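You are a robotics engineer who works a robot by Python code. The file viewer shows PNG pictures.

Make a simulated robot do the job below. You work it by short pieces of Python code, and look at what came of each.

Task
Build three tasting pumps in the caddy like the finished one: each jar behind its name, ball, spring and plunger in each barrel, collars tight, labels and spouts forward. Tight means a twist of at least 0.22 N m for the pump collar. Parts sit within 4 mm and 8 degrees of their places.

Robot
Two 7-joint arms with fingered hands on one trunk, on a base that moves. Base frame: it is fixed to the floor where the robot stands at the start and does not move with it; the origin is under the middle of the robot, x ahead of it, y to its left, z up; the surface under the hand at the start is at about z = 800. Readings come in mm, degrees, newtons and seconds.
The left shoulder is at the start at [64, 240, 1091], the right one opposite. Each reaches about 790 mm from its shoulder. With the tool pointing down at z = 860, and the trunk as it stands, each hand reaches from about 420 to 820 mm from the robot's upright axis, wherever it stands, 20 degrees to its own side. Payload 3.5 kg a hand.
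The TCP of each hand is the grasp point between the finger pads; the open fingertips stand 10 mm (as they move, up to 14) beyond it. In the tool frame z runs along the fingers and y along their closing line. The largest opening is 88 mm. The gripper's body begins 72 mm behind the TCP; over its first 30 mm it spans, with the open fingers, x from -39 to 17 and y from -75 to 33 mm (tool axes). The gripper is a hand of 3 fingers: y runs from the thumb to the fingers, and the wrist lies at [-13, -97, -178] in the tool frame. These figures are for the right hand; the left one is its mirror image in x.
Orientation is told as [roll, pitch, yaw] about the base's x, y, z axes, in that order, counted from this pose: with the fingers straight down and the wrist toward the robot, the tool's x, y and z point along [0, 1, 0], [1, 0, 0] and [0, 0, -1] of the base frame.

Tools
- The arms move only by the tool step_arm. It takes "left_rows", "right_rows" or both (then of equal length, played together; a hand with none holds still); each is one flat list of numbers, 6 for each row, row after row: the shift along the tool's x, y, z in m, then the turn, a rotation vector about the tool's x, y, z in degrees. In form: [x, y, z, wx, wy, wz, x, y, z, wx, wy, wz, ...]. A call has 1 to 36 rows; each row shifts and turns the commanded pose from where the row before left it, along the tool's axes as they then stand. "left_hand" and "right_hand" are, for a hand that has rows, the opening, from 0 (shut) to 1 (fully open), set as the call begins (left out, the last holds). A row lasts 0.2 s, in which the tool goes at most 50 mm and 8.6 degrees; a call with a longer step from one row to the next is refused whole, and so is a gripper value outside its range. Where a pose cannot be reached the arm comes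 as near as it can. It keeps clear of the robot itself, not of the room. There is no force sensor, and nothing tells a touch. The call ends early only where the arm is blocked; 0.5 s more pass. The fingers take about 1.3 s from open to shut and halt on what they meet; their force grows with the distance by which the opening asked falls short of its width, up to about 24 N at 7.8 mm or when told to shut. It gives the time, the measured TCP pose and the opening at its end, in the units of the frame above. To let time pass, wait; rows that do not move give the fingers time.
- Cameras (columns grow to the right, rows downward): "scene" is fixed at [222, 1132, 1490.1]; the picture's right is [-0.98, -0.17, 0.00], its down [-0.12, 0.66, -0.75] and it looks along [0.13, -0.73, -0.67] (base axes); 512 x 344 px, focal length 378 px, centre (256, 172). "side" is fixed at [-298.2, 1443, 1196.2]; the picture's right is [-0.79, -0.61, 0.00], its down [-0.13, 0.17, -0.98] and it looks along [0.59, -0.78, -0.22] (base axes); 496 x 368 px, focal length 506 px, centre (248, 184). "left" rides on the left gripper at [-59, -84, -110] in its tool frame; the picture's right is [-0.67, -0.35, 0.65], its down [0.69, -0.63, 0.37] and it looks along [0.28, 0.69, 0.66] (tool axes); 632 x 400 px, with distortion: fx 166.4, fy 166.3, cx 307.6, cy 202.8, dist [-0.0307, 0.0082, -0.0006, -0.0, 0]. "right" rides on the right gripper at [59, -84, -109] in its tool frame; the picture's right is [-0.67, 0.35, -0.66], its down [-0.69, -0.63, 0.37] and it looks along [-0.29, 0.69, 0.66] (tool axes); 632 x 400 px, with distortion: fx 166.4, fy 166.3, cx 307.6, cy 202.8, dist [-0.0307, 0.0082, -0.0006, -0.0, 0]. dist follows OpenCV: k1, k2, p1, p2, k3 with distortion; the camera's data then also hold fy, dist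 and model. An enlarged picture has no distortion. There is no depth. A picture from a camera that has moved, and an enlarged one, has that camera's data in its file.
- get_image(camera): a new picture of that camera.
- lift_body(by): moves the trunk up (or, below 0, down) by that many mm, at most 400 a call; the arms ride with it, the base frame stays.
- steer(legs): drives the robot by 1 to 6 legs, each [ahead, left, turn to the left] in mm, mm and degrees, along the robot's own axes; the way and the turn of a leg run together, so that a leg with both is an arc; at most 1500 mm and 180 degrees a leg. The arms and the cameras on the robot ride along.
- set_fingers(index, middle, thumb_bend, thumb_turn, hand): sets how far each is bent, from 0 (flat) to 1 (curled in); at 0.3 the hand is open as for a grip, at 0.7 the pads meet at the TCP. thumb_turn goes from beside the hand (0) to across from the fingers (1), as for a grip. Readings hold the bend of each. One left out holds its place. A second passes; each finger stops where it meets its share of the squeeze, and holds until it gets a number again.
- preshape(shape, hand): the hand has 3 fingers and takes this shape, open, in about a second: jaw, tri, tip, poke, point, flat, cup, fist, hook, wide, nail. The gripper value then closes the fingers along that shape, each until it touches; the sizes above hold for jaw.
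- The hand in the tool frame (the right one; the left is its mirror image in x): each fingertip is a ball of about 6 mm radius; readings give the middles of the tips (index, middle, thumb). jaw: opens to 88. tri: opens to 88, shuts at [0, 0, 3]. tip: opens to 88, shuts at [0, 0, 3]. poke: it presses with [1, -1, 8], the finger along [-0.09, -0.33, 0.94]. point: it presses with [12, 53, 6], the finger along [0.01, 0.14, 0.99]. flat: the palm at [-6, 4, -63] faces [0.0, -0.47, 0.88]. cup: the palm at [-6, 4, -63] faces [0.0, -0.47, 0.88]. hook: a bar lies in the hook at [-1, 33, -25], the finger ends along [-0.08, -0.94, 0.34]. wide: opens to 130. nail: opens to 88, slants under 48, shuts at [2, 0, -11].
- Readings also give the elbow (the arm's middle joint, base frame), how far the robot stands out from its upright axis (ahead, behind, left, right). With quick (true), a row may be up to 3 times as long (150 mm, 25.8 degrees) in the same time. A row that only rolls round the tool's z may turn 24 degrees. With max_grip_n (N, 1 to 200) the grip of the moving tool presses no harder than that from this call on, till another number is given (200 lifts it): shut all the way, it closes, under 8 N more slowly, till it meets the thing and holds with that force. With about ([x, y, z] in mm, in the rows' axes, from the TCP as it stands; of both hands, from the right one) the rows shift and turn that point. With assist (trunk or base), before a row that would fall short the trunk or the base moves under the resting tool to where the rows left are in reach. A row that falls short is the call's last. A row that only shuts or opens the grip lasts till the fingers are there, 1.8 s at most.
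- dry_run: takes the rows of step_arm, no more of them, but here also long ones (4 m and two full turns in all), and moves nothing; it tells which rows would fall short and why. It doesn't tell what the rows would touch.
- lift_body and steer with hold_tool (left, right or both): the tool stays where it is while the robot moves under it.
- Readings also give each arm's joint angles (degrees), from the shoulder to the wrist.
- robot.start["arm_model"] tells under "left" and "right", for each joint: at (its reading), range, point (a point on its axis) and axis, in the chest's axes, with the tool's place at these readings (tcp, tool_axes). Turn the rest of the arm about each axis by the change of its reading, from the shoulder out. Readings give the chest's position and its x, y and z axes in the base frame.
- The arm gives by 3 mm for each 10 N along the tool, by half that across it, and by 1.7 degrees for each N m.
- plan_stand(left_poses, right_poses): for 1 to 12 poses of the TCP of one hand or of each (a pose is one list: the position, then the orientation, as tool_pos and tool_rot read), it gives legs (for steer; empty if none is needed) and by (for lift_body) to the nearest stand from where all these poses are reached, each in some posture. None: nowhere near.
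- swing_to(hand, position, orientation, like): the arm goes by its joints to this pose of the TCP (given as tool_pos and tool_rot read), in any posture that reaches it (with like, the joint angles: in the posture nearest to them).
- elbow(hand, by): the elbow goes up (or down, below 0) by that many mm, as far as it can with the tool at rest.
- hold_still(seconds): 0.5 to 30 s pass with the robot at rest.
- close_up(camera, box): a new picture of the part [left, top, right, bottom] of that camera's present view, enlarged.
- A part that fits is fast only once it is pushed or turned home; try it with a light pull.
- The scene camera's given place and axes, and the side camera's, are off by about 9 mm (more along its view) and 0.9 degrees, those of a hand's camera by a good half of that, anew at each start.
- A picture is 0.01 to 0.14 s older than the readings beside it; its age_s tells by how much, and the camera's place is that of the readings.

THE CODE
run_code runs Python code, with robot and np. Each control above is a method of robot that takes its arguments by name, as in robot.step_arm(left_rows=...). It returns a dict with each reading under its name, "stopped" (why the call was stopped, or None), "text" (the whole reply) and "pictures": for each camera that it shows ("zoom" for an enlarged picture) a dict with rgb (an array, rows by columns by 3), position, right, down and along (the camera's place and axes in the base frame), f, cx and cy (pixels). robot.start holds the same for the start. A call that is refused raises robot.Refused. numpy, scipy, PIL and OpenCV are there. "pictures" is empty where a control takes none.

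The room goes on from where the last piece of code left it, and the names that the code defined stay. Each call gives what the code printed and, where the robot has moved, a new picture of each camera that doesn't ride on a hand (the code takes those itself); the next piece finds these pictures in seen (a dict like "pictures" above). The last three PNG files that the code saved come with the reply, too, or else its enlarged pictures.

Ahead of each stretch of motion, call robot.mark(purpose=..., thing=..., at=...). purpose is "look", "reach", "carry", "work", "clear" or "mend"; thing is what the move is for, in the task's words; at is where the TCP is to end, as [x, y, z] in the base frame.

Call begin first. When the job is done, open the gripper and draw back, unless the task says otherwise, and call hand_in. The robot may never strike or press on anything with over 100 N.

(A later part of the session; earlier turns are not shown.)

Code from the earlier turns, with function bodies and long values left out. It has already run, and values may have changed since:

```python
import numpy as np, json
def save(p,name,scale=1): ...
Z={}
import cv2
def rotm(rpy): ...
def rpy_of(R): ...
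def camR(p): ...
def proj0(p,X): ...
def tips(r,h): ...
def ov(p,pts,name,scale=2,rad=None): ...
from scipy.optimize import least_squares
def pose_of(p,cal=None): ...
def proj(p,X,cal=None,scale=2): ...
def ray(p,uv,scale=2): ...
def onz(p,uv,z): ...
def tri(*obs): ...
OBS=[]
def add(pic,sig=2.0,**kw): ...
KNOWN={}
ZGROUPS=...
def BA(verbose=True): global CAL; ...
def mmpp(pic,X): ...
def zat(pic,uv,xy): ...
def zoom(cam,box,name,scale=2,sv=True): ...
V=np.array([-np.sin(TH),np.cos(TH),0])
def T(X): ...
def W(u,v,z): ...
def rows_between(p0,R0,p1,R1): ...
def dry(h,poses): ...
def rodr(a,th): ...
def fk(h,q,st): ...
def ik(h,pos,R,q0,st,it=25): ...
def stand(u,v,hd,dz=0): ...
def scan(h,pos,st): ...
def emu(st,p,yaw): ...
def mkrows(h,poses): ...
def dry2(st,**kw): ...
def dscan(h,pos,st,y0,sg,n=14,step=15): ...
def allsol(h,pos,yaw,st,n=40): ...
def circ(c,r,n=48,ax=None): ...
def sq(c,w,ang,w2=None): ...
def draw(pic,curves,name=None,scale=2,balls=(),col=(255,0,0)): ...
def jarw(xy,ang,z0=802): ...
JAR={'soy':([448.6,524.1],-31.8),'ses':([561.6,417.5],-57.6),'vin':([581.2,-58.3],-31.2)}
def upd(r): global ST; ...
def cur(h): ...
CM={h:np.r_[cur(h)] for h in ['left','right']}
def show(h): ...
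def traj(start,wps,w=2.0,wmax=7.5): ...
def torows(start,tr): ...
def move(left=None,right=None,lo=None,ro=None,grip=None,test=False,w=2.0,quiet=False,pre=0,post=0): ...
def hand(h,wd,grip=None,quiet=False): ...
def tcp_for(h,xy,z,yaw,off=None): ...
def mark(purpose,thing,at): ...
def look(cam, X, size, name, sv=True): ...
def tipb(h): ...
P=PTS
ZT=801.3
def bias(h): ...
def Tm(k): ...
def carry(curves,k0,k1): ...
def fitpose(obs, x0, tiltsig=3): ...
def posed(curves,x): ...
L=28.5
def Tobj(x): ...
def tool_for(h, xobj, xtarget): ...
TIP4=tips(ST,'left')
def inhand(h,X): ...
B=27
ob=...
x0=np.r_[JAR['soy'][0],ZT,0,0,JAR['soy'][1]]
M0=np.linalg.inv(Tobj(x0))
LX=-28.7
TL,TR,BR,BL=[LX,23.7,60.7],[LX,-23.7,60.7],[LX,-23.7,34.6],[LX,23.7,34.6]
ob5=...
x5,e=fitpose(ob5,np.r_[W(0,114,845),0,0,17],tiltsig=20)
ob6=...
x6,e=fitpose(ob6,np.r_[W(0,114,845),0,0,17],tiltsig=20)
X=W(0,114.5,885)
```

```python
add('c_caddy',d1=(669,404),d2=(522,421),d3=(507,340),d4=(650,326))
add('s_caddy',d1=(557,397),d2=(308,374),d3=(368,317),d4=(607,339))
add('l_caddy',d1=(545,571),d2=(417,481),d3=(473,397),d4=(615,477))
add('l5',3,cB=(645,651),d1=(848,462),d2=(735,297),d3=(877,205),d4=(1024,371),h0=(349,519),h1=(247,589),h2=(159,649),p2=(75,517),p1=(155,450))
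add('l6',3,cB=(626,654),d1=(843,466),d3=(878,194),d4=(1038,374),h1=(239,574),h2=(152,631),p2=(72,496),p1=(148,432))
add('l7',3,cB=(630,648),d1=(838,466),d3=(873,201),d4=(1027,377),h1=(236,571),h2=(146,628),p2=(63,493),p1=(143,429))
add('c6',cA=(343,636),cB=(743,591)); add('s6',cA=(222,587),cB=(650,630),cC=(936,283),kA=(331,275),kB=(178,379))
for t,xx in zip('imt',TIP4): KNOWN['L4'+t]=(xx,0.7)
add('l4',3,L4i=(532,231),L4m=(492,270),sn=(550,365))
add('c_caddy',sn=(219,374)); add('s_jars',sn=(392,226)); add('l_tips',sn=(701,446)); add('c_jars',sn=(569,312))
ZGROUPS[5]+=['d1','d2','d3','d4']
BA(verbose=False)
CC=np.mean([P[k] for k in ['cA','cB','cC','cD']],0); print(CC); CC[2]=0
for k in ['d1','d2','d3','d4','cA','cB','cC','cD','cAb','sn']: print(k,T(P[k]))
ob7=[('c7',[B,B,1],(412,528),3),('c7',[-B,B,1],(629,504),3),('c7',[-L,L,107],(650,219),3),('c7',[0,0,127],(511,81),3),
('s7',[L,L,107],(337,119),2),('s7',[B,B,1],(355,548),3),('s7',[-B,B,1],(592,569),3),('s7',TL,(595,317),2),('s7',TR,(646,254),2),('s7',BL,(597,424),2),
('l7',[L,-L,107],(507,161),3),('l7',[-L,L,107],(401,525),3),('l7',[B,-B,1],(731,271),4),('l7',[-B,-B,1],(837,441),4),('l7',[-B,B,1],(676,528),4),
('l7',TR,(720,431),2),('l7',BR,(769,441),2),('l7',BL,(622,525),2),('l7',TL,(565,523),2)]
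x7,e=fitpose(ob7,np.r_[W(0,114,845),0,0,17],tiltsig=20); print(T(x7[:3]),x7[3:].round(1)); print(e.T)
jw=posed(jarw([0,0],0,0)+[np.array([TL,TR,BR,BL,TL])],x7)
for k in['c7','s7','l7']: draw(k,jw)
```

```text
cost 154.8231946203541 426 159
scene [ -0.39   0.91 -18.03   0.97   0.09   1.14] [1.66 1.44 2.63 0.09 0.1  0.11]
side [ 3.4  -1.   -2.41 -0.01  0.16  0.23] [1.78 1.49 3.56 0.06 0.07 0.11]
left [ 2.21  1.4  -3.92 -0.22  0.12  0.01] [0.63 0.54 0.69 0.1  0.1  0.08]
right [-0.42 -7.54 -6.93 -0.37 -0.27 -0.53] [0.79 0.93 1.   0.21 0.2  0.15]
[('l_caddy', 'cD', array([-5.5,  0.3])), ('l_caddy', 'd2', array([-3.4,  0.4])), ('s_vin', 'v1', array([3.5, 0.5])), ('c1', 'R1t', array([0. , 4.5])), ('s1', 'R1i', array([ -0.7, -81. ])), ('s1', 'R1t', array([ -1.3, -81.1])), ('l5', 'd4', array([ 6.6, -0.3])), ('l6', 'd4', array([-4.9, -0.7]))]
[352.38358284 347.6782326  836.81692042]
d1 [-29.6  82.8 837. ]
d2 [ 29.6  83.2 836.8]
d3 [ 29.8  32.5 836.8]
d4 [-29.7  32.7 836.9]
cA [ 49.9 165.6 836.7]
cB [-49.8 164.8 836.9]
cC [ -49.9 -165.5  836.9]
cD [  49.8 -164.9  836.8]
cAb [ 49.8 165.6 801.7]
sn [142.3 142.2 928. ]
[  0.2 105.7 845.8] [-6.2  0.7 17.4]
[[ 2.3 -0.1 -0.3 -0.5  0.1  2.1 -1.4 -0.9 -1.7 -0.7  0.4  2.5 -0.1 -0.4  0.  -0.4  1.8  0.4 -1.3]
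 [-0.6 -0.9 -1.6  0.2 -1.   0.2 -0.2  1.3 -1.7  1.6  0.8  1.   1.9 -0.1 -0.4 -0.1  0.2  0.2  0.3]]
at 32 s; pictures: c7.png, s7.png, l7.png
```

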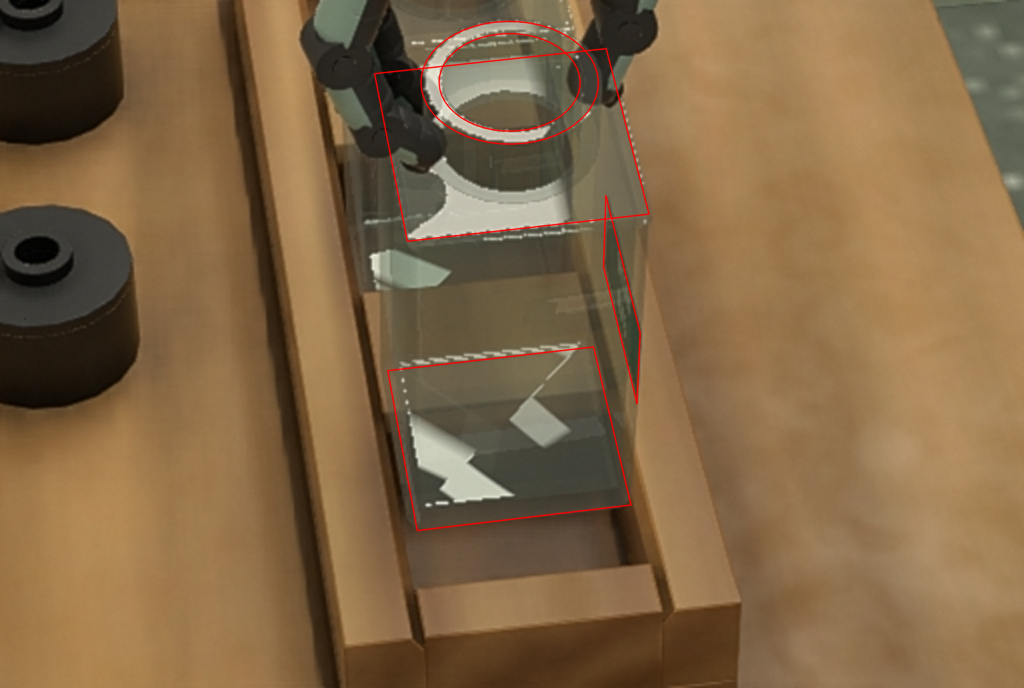

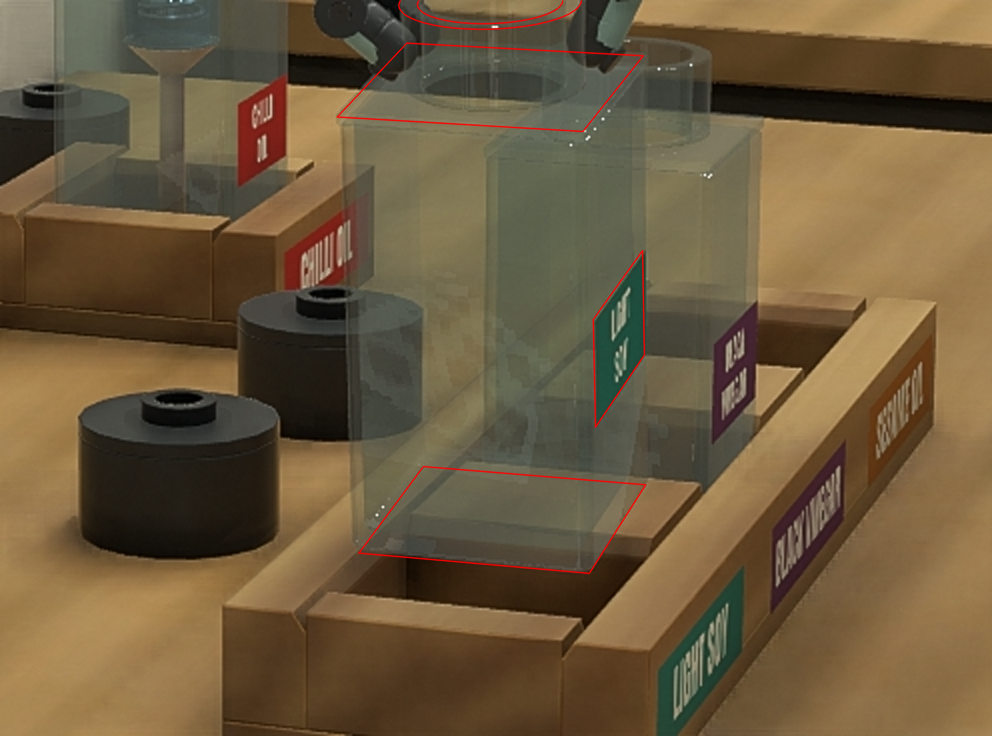

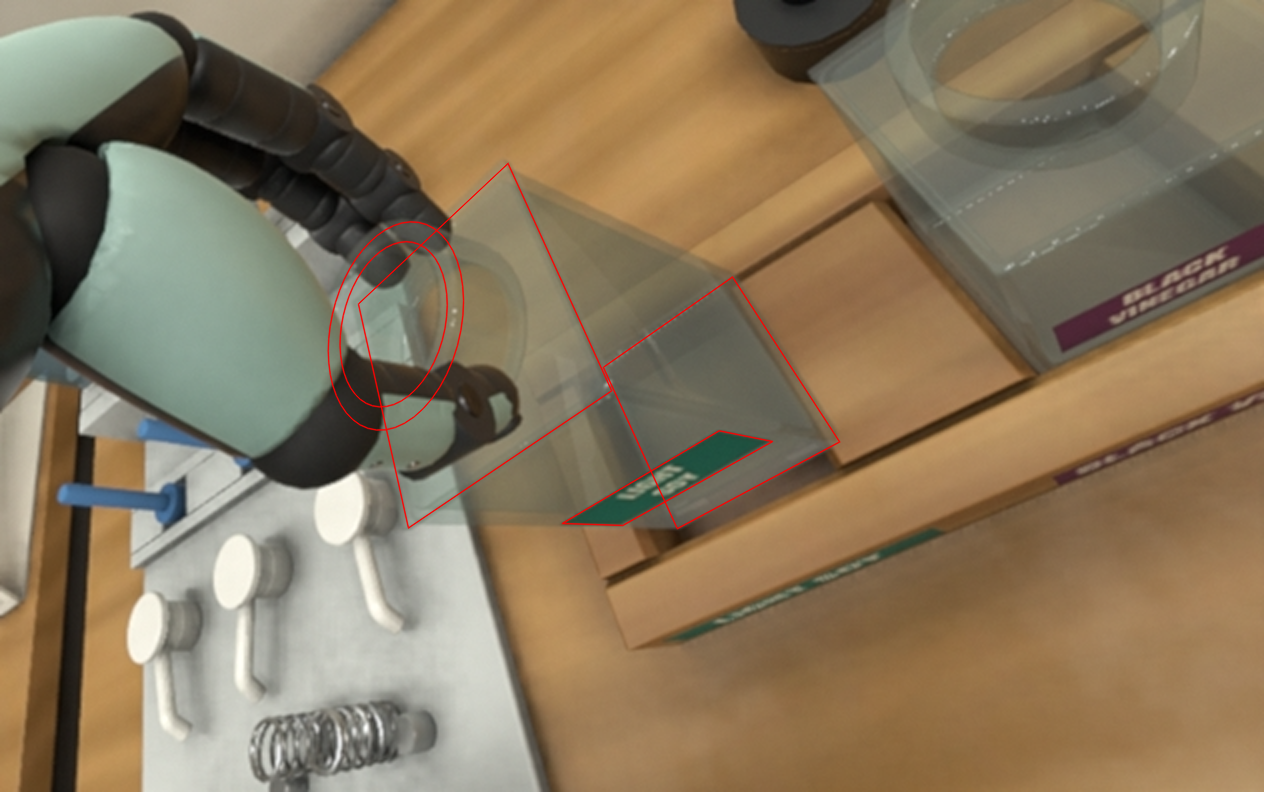

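```python
OBS[:]=[o for o in OBS if o[0]!='s1']
BA(verbose=False)
CC=np.mean([P[k] for k in ['cA','cB','cC','cD']],0); print(CC); ZC=CC[2]; CC[2]=0; ZT=P['cAb'][2]; ZF=ZT+8
dv=(P['cA']-P['cD']+P['cB']-P['cC']); print('ang',np.degrees(np.arctan2(dv[1],dv[0]))-90)
x7,e=fitpose(ob7,x7,tiltsig=20); print(T(x7[:3]),x7[3:].round(1))
k=tool_for('left',x7,np.r_[W(0,115,ZC+3),0,0,16.85]); print(k)
move(left=[(k[:3],k[3:],4,2)],w=1.5)
X=W(0,115,880); lab=[np.array([TL,TR,BR,BL,TL])]
jw=posed(jarw([0,0],0,0)+lab,np.r_[W(0,115,ZC+3),0,0,16.85])
look('scene',X,170,'c8',sv=False); look('side',X,170,'s8',sv=False); look('left',X,210,'l8',sv=False)
for n in['c8','s8','l8']: draw(n,jw)
```

```text
cost 50.61291724790144 422 159
scene [ -0.41   0.61 -19.83   0.91   0.09   1.15] [1.67 1.43 2.62 0.09 0.1  0.11]
side [ 3.25 -1.86 -5.18 -0.07  0.16  0.26] [1.86 1.5  3.56 0.06 0.08 0.11]
left [ 2.35  1.49 -3.94 -0.24  0.1   0.05] [0.63 0.54 0.69 0.1  0.1  0.09]
right [-0.58 -7.38 -6.84 -0.4  -0.25 -0.53] [0.79 0.93 1.   0.21 0.2  0.15]
[('l_caddy', 'cD', array([-5.6,  0.3])), ('l_caddy', 'd2', array([-3.3,  0.3])), ('s_vin', 'v1', array([ 3.1, -0.1])), ('l5', 'd4', array([ 6.5, -0.2])), ('l6', 'd4', array([-5. , -0.6]))]
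[352.31531814 347.81835246 836.02067284]
ang 16.81627569225175
[  0.2 105.9 845.1] [-6.1  0.8 17.4]
[322.31170157 451.96212346 957.53826708   5.94587596  -1.55296277  24.32530534]
left t 33.6 stop None pos [322.2 451.1 957.8] T [  1.1 107.6 957.8] rot [ 6.  -1.3 24.4] err [-0.1 -0.9  0.3  0.1  0.3  0.1] w 31.0 tips [[-6.1, 19.1, 3.3], [8.9, 22.9, 4.4], [1.2, -23.7, 2.3]] q [  83.   62.  -55.  133.  100. -124.  124.] elb [  81.  645. 1094.]
at 34 s; pictures: scene, side, c8.png, s8.png, l8.png
```

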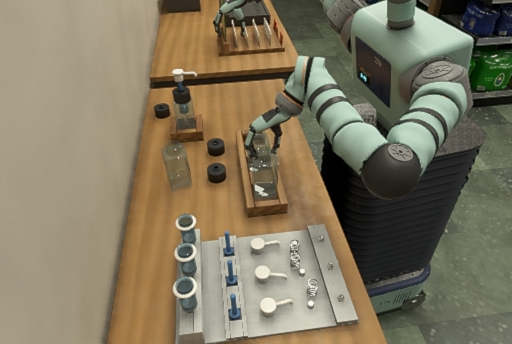

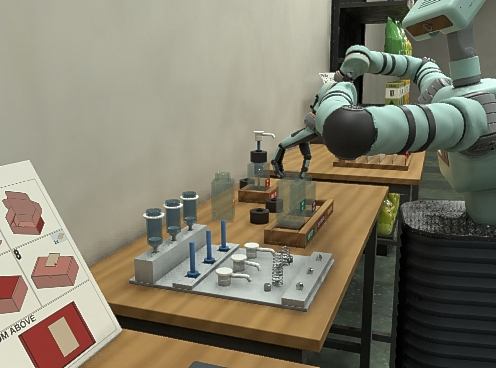

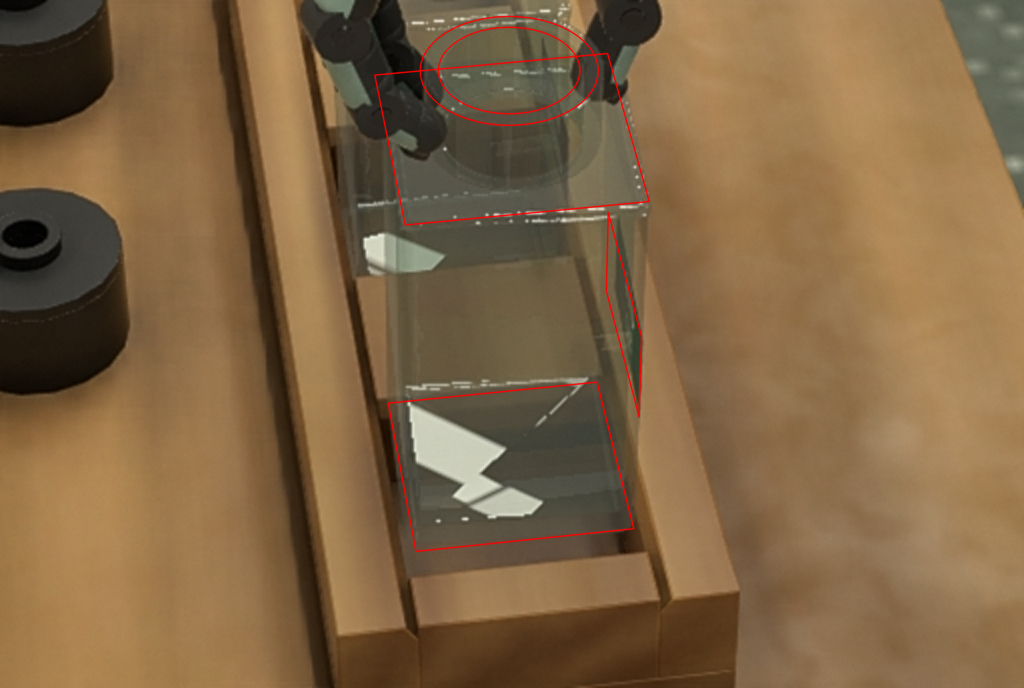

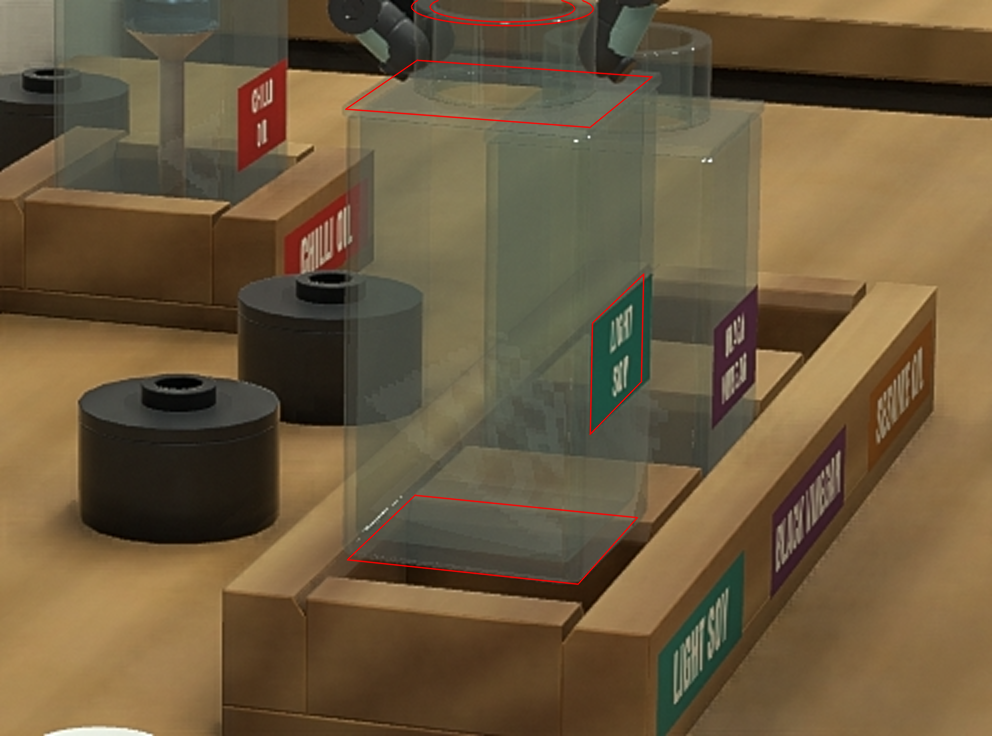

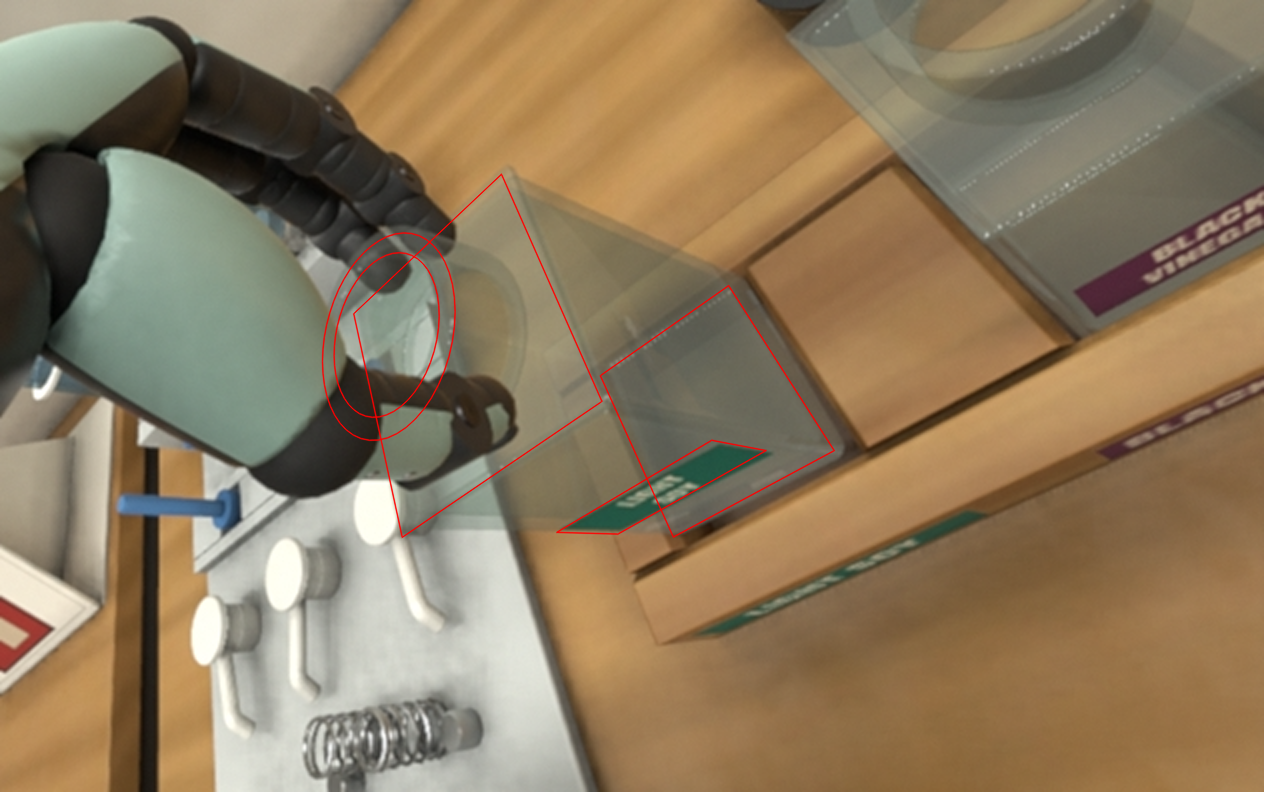

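```python
from scipy.ndimage import map_coordinates
def up(pic,scale=2): return cv2.resize(np.ascontiguousarray(Z[pic]['rgb']),None,fx=scale,fy=scale,interpolation=cv2.INTER_CUBIC)
def contour(pic,fn,seed,thr=None):
    im=cv2.GaussianBlur(up(pic).astype(np.float32),(0,0),0.8); f=fn(im[...,0],im[...,1],im[...,2])
    m=(f>thr).astype(np.uint8); cs,_=cv2.findContours(m,cv2.RETR_EXTERNAL,cv2.CHAIN_APPROX_NONE)
    c=max(cs,key=lambda c:cv2.pointPolygonTest(c,(float(seed[0]),float(seed[1])),True)+1e-4*cv2.contourArea(c))
    return c[:,0,:].astype(float)+0.5
def polyd(uv,pts):
    a=uv[:-1]; d=uv[1:]-a; t=np.clip((((pts[:,None]-a)*d).sum(-1))/(d*d).sum(-1),0,1); q=a+t[...,None]*d; dist=np.linalg.norm(pts[:,None]-q,axis=-1); j=dist.argmin(1)
    dd=d[j]; r=pts-a[j]; return (dd[:,0]*r[:,1]-dd[:,1]*r[:,0])/np.linalg.norm(dd,axis=1)
green=lambda r,g,b:(g-r)/(g+r+1)
for pic,seed in [('s8',(600,380)),('l8',(720,455)),('s_jars',(380,540)),('c_jars',(615,570))]:
    im=up(pic).astype(float); print(pic,green(*im[seed[1],seed[0]]))
CON={p:contour(p,green,s,0.3) for p,s in [('s8',(600,380)),('l8',(720,455)),('s_jars',(380,540)),('c_jars',(615,570)),('l4',(860,505)),('s4',(450,650))]}
print({k:len(v) for k,v in CON.items()})
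def labq(g): return np.array([[g[0],g[1],g[3]],[g[0],-g[1],g[3]],[g[0],-g[1],g[2]],[g[0],g[1],g[2]],[g[0],g[1],g[3]]])
sn=P['sn']
def res0(z):
    q=posed([labq(z[1:])],np.r_[sn[:2],ZT,0,0,z[0]])[0]
    return np.concatenate([polyd(proj(Z[p],q),CON[p]) for p in['s_jars','c_jars','l4']])
s=least_squares(res0,[-31.8,-28.7,23.7,34.6,60.7],loss='soft_l1'); print(s.x.round(2),np.abs(s.fun).mean()); LG=s.x[1:]
def res1(x):
    q=posed([labq(LG)],x)[0]; o=[polyd(proj(Z[p],q),CON[p])[::10] for p in['s8','l8']]
    for p,m,uv,sg in [('l8',[L,-L,107],(511,167),3),('l8',[-L,L,107],(405,529),4),('s8',[L,L,107],(346,112),3),('s8',[-L,-L,107],(660,79),3),('c8',[-L,L,107],(649,204),3)]:
        o.append((proj(Z[p],posed([np.array([m],float)],x)[0])[0]-uv)/sg)
    return np.concatenate(o)
s=least_squares(res1,np.r_[W(0,115,839),0,0,16],loss='soft_l1'); x8=s.x; print(T(x8[:3]),x8[3:].round(1),np.abs(s.fun).mean(),s.fun[-10:].round(1))
jw=posed(jarw([0,0],0,0)+[labq(LG)],x8)
for n in['c8','s8','l8']: draw(n,jw+[sq(W(0,115,ZC-3),59,16.82)])
```

```text
s8 0.4672897196261682
l8 0.4396551724137931
s_jars 0.5794392523364486
c_jars 0.5480769230769231
{'s8': 314, 'l8': 181, 's_jars': 489, 'c_jars': 301, 'l4': 164, 's4': 673}
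[-32.42 -29.68  23.31  35.09  59.76] 1.2232231530590691
[  1.3 113.1 839.7] [-0.4 -1.1 15. ] 1.1098804927639112 [-1.7  1.6 -0.4  1.8  0.7 -3.  -0.2 -1.  -0.2 -1. ]
at 34 s; pictures: c8.png, s8.png, l8.png
```

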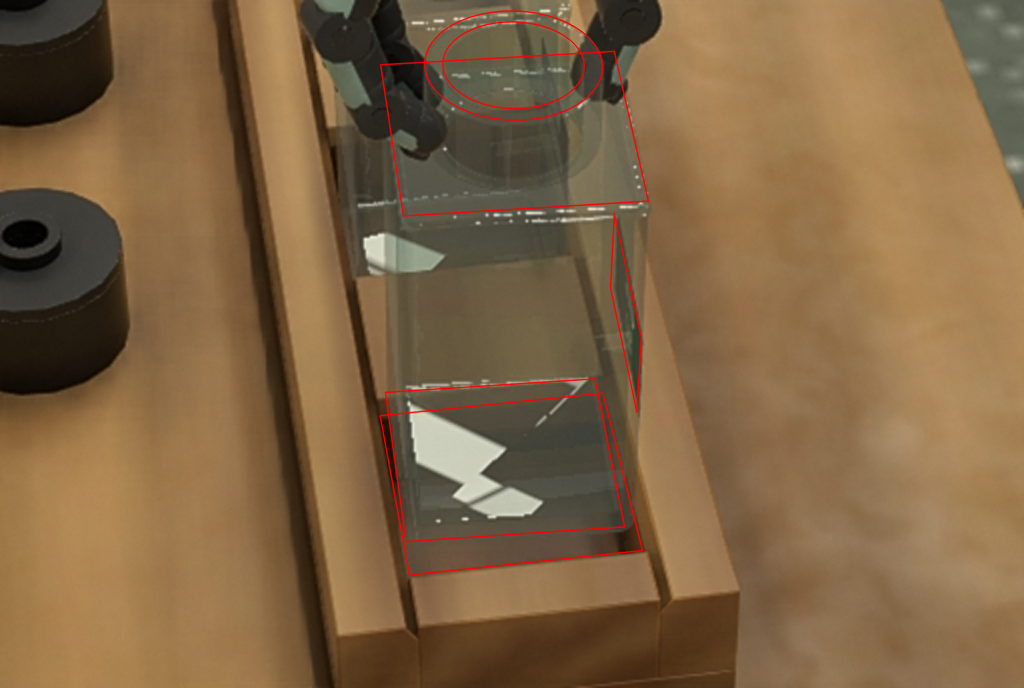

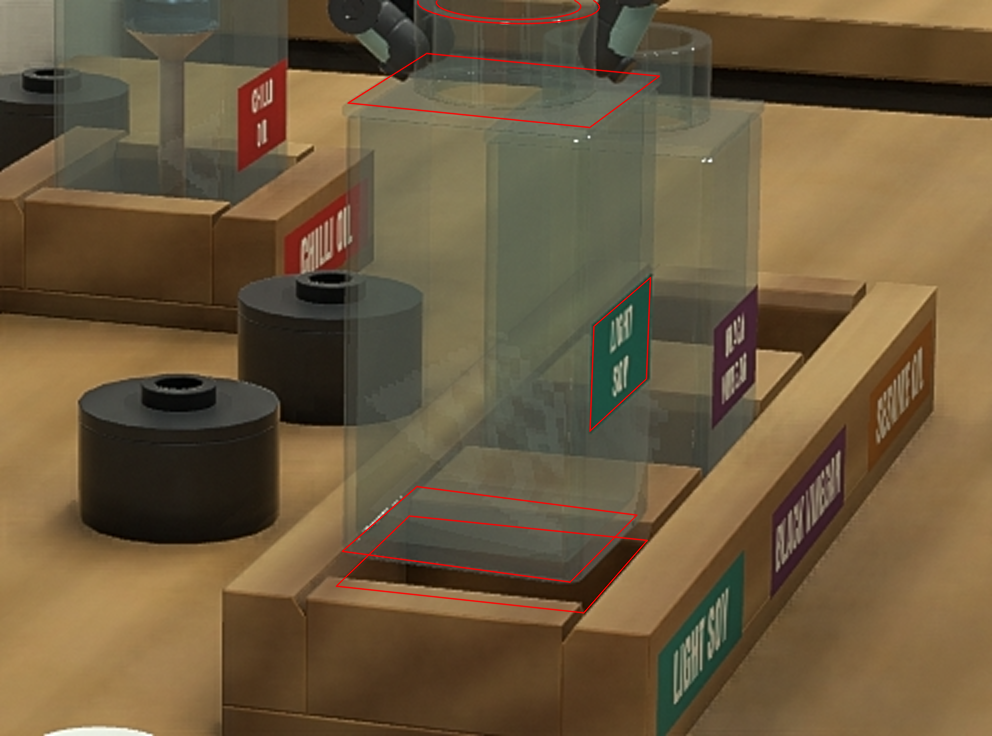

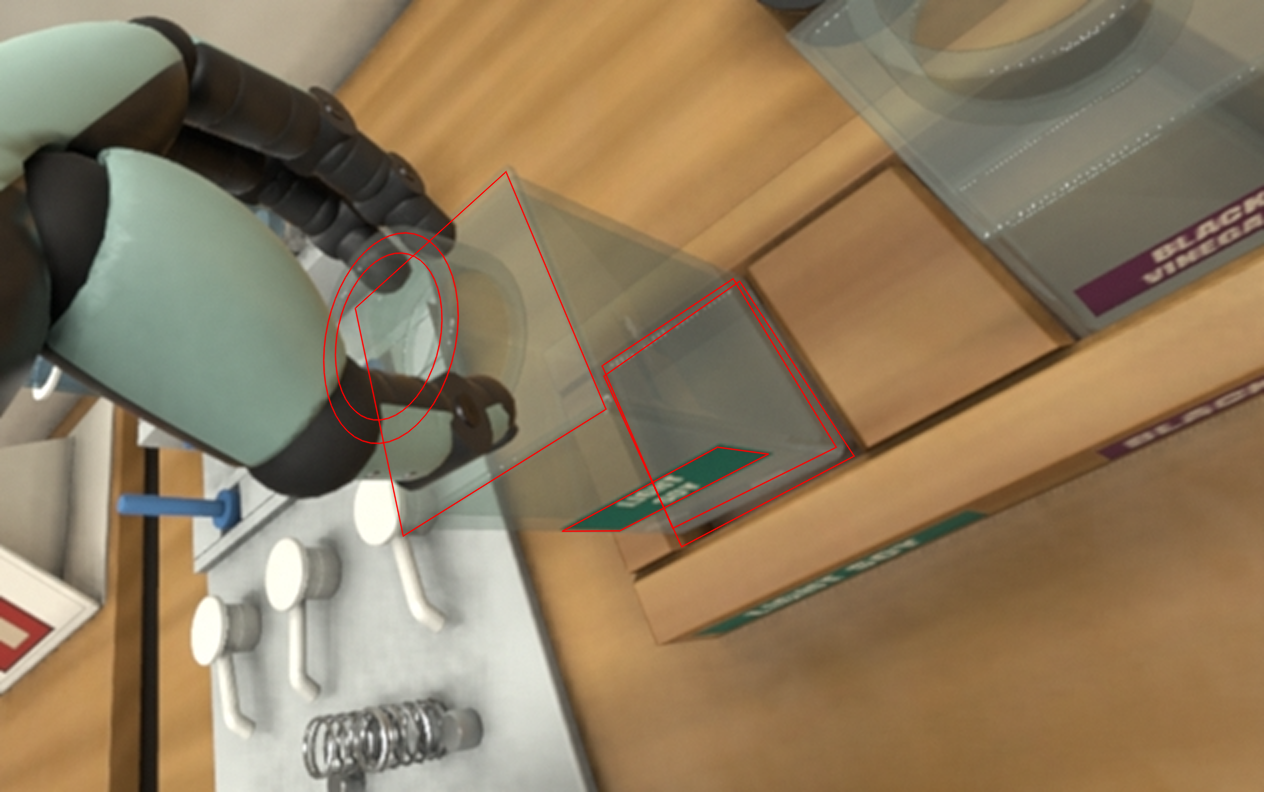

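```python
xe=np.r_[W(0.2,113.3,839.5),-0.3,-0.5,15.0]
k=tool_for('left',xe,np.r_[W(0,115.2,ZF),0,0,16.82]); print(k)
mark('carry','light soy jar',k[:3])
b0=bias('left')
move(left=[(k[:3]+[0,0,29.5],k[3:],2,1.5),(k[:3]+[0,0,19],k[3:],4)],w=1)
if np.abs(bias('left')-b0)[:3].max()<1.6:
    move(left=[(k[:3],k[3:],7)],w=1)
X=W(0,115,880)
jw=posed(jarw([0,0],0,0)+[labq(LG)],np.r_[W(0,115,ZF),0,0,16.82])
look('scene',X,170,'c9',sv=False); look('side',X,170,'s9',sv=False)
for n in['c9','s9']: draw(n,jw)
```

```text
[322.90113046 453.51166872 926.91519383   6.32355194  -1.10865459  26.13950986]
left t 35.1 stop None pos [323.2 452.5 945.7] T [  2.5 108.6 945.7] rot [ 6.1 -0.7 25.8] err [ 0.3 -1.  -0.2 -0.2  0.4 -0.3] w 30.8 tips [[-6.1, 19.1, 3.3], [8.9, 22.9, 4.4], [-0.2, -23.6, 1.8]] q [  82.   62.  -56.  133.   98. -124.  126.] elb [  85.  644. 1087.]
left t 36.4 stop None pos [323.4 452.2 926.4] T [  2.6 108.3 926.4] rot [ 6.1 -0.7 25.8] err [ 0.5 -1.3 -0.5 -0.2  0.4 -0.3] w 30.8 tips [[-6.1, 19.1, 3.3], [8.9, 22.9, 4.4], [-0.2, -23.6, 1.8]] q [  79.   61.  -57.  133.   94. -123.  125.] elb [  82.  644. 1074.]
at 36 s; pictures: scene, side, c9.png, s9.png
```

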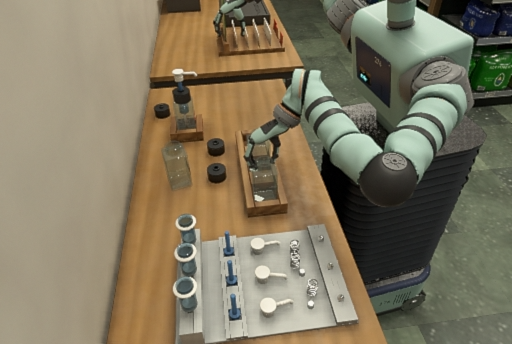

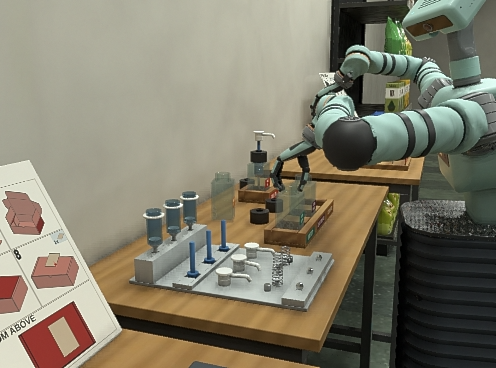

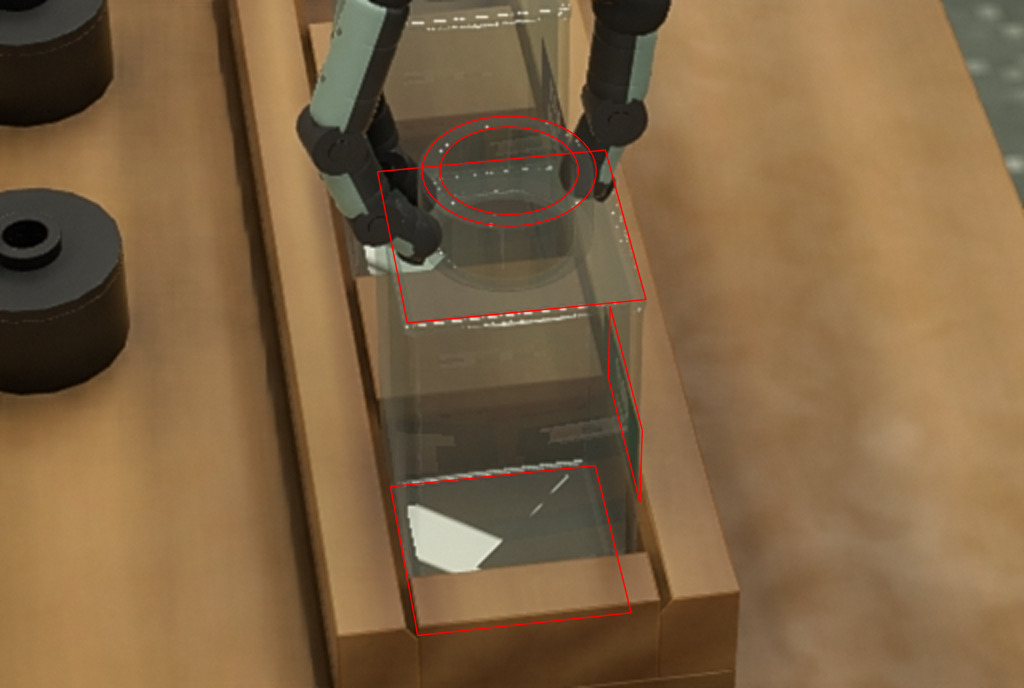

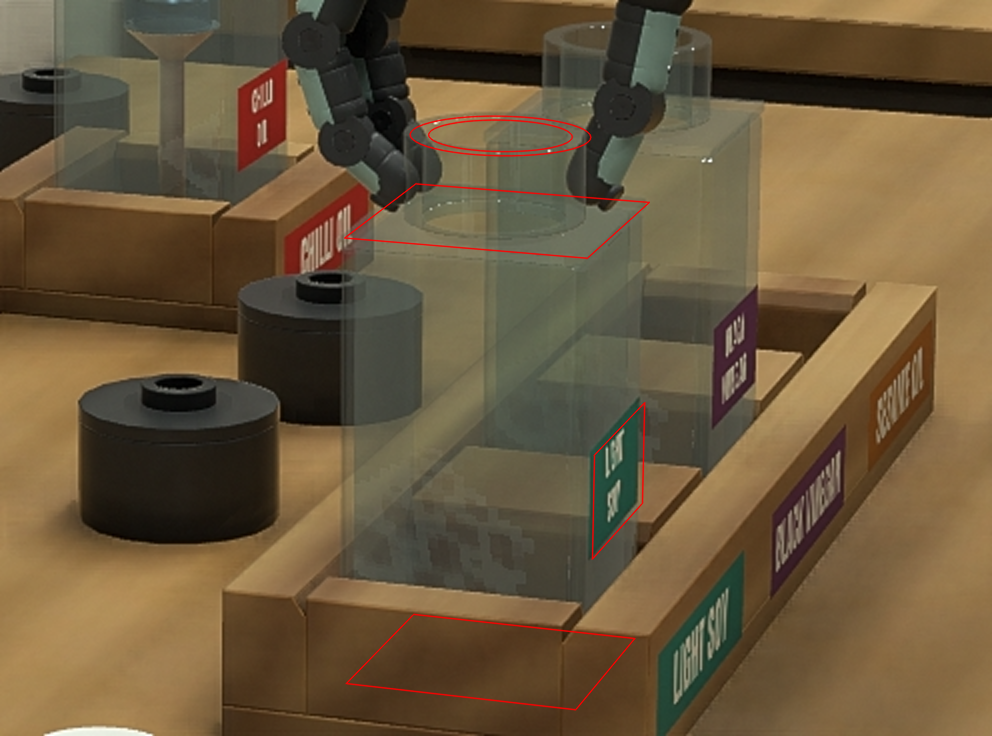

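```python
X,e=tri(('l_tips',(773,74)),('s_jars',(325,116)),('l_model',(242,718)),('c_jars',(329,77))); print(X,e); JAR['ses']=(X[:2],-57.6)
p=CM['left'][:3].copy(); a=CM['left'][3:].copy()
mark('clear','light soy jar',p+[0,0,45])
hand('left',78,quiet=True)
g=tcp_for('left',JAR['ses'][0],897,32.4)
mark('reach','sesame oil jar',g)
move(left=[(p+[0,0,48],a,20),(g+[0,0,75],32.4,32),(g+[0,0,35],32.4,18),(g,32.4,12)])
jw=jarw(*JAR['ses'],ZT)+posed([labq(LG)],np.r_[JAR['ses'][0],ZT,0,0,32.4])
X=np.r_[JAR['ses'][0],880]
look('scene',X,170,'c10',sv=False); draw('c10',jw,balls=tipb('left'))
look('side',X,170,'s10',sv=False); draw('s10',jw,balls=tipb('left'))
look('left',X,170,'l10',sv=False); draw('l10',jw,balls=tipb('left'))
```

```text
[561.77405543 417.57684999 926.774887  ] [0.6, 1.1, 0.9, 0.4]
left t 42.1 stop None pos [562.5 414.3 895.8] T [220.4   2.7 895.8] rot [ 0.  -0.1 32.1] err [ 0.2 -2.4 -1.2  0.  -0.1 -0.3] w 77.6 tips [[-5.2, 43.7, 3.6], [10.1, 45.8, 3.6], [0.2, -46.8, 2.2]] q [ 88.  23. -56.  66.  69. -98.  95.] elb [ 217.  504. 1043.]
at 42 s; pictures: scene, side, c10.png, s10.png, l10.png
```

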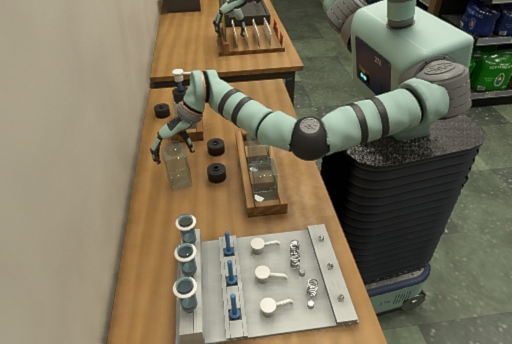

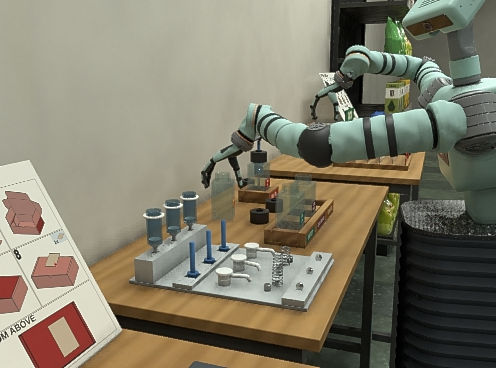

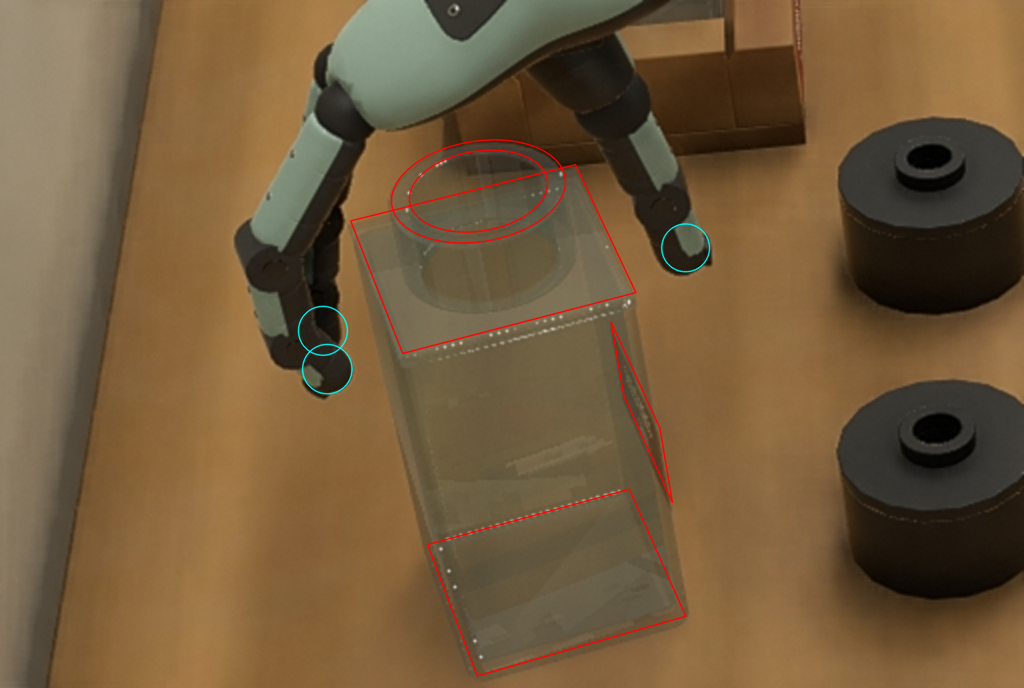

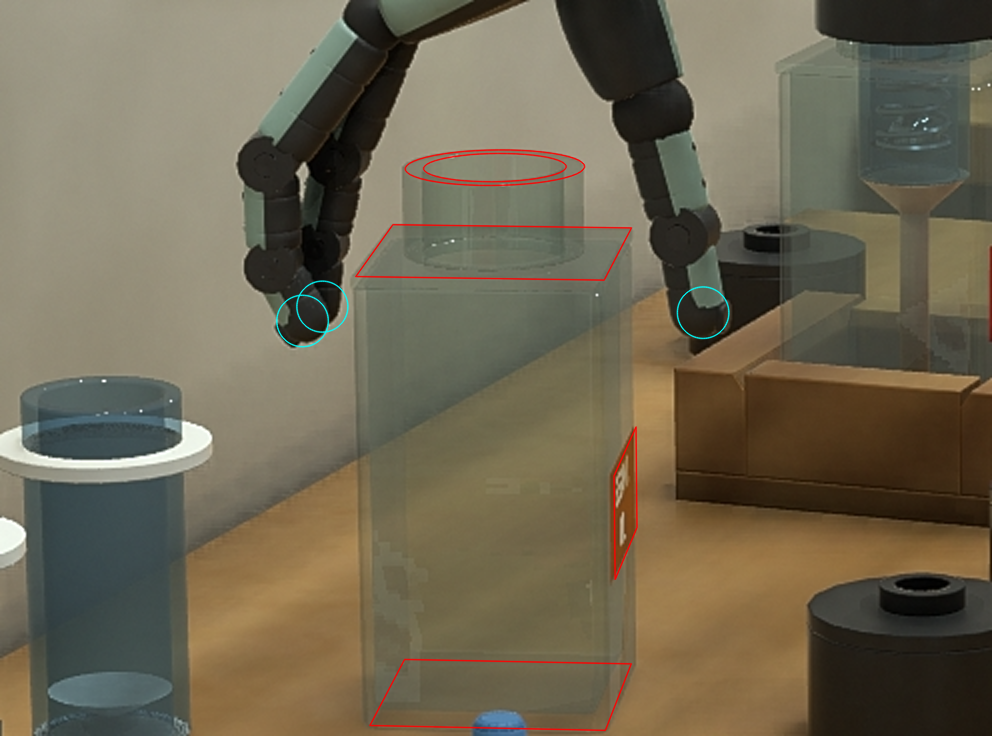

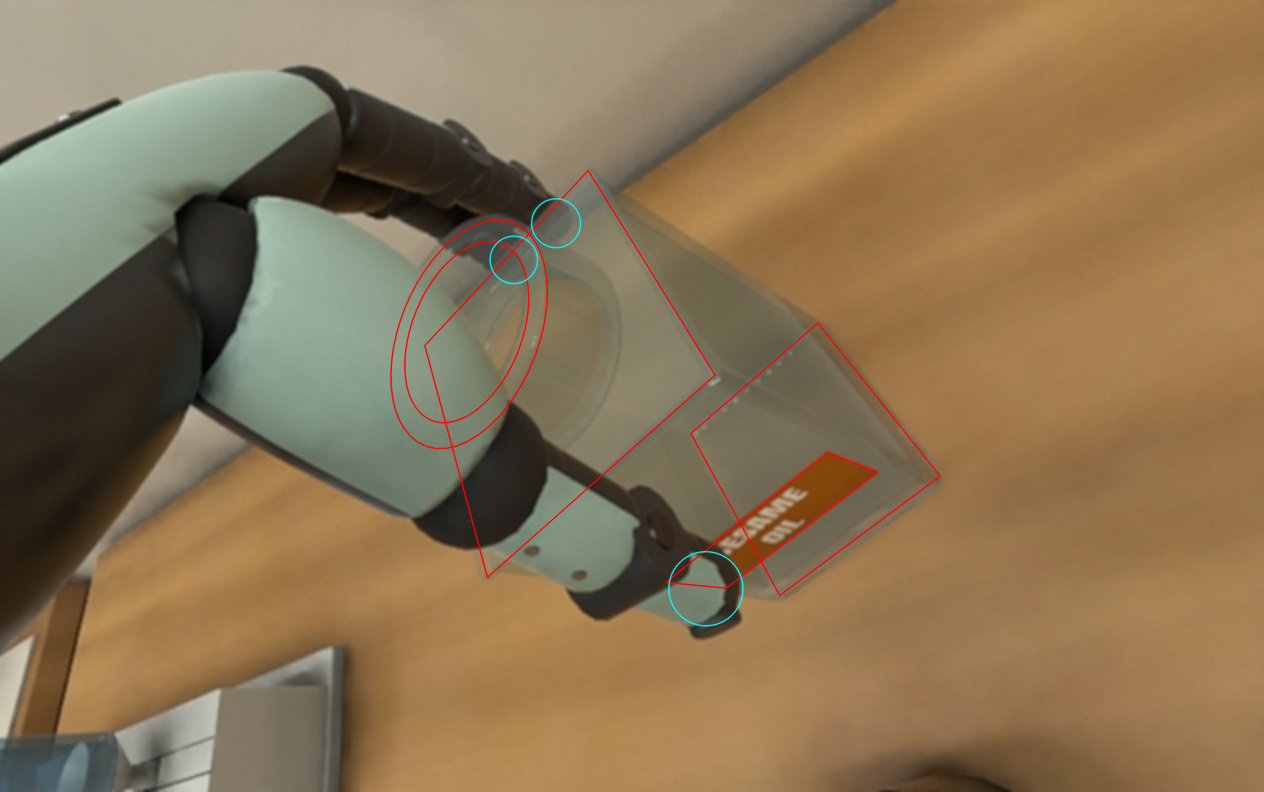

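```python
JAR['ses']=(JAR['ses'][0]+0.8*V[:2],-57.6)
hand('left',0,grip=18)
G=np.r_[cur('left')]
x0=np.r_[JAR['ses'][0],ZT,0,0,32.4]
k=tool_for('left',x0,np.r_[W(0,-115,ZF),0,0,16.82]); print(k)
mark('carry','sesame oil jar',k[:3])
p=CM['left'][:3].copy()
move(left=[(p+[0,0,55],32.4,16),(W(110,-80,k[2]+52),24,25),(k[:3]+[0,0,48],k[3:],22),(k[:3]+[0,0,33],k[3:],8)])
LG2=LG.copy(); LG2[0]=-29.0
def jarw2(x): return posed([sq([0,0,0],56.5,0),sq([0,0,107],57,0),circ([0,0,127],20.75),labq(LG2)],x)
jw=carry(jarw2(x0),G,np.r_[cur('left')])
X=W(0,-115,885)
look('scene',X,170,'c11',sv=False); look('side',X,170,'s11',sv=False); look('left',X,190,'l11',sv=False)
for n in['c11','s11','l11']: draw(n,jw+[sq(W(0,-115,ZC-3),59,16.82)])
```

```text
left t 43.6 stop None pos [562.6 414.4 895.7] T [220.6   2.8 895.7] rot [ 0.  -0.1 32.1] err [ 0.3 -2.3 -1.3  0.  -0.1 -0.3] w 52.0 tips [[-5.4, 32.4, 3.0], [9.4, 34.2, 2.4], [0.3, -33.2, 2.2]] q [ 88.  23. -56.  66.  69. -98.  95.] elb [ 217.  504. 1043.]
[385.31999519 236.00642076 905.           0.           0.          16.82      ]
left t 47.8 stop None pos [385.1 234.7 937.6] T [  -1.4 -117.8  937.6] rot [ 0.   0.3 16.8] err [-0.2 -1.3 -0.4  0.   0.3 -0. ] w 50.5 tips [[-4.5, 31.1, 3.4], [9.2, 32.4, 3.6], [1.3, -32.8, 3.2]] q [  95.   24.  -66.  113.   97. -129.  139.] elb [ 223.  497. 1076.]
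at 48 s; pictures: scene, side, c11.png, s11.png, l11.png
```

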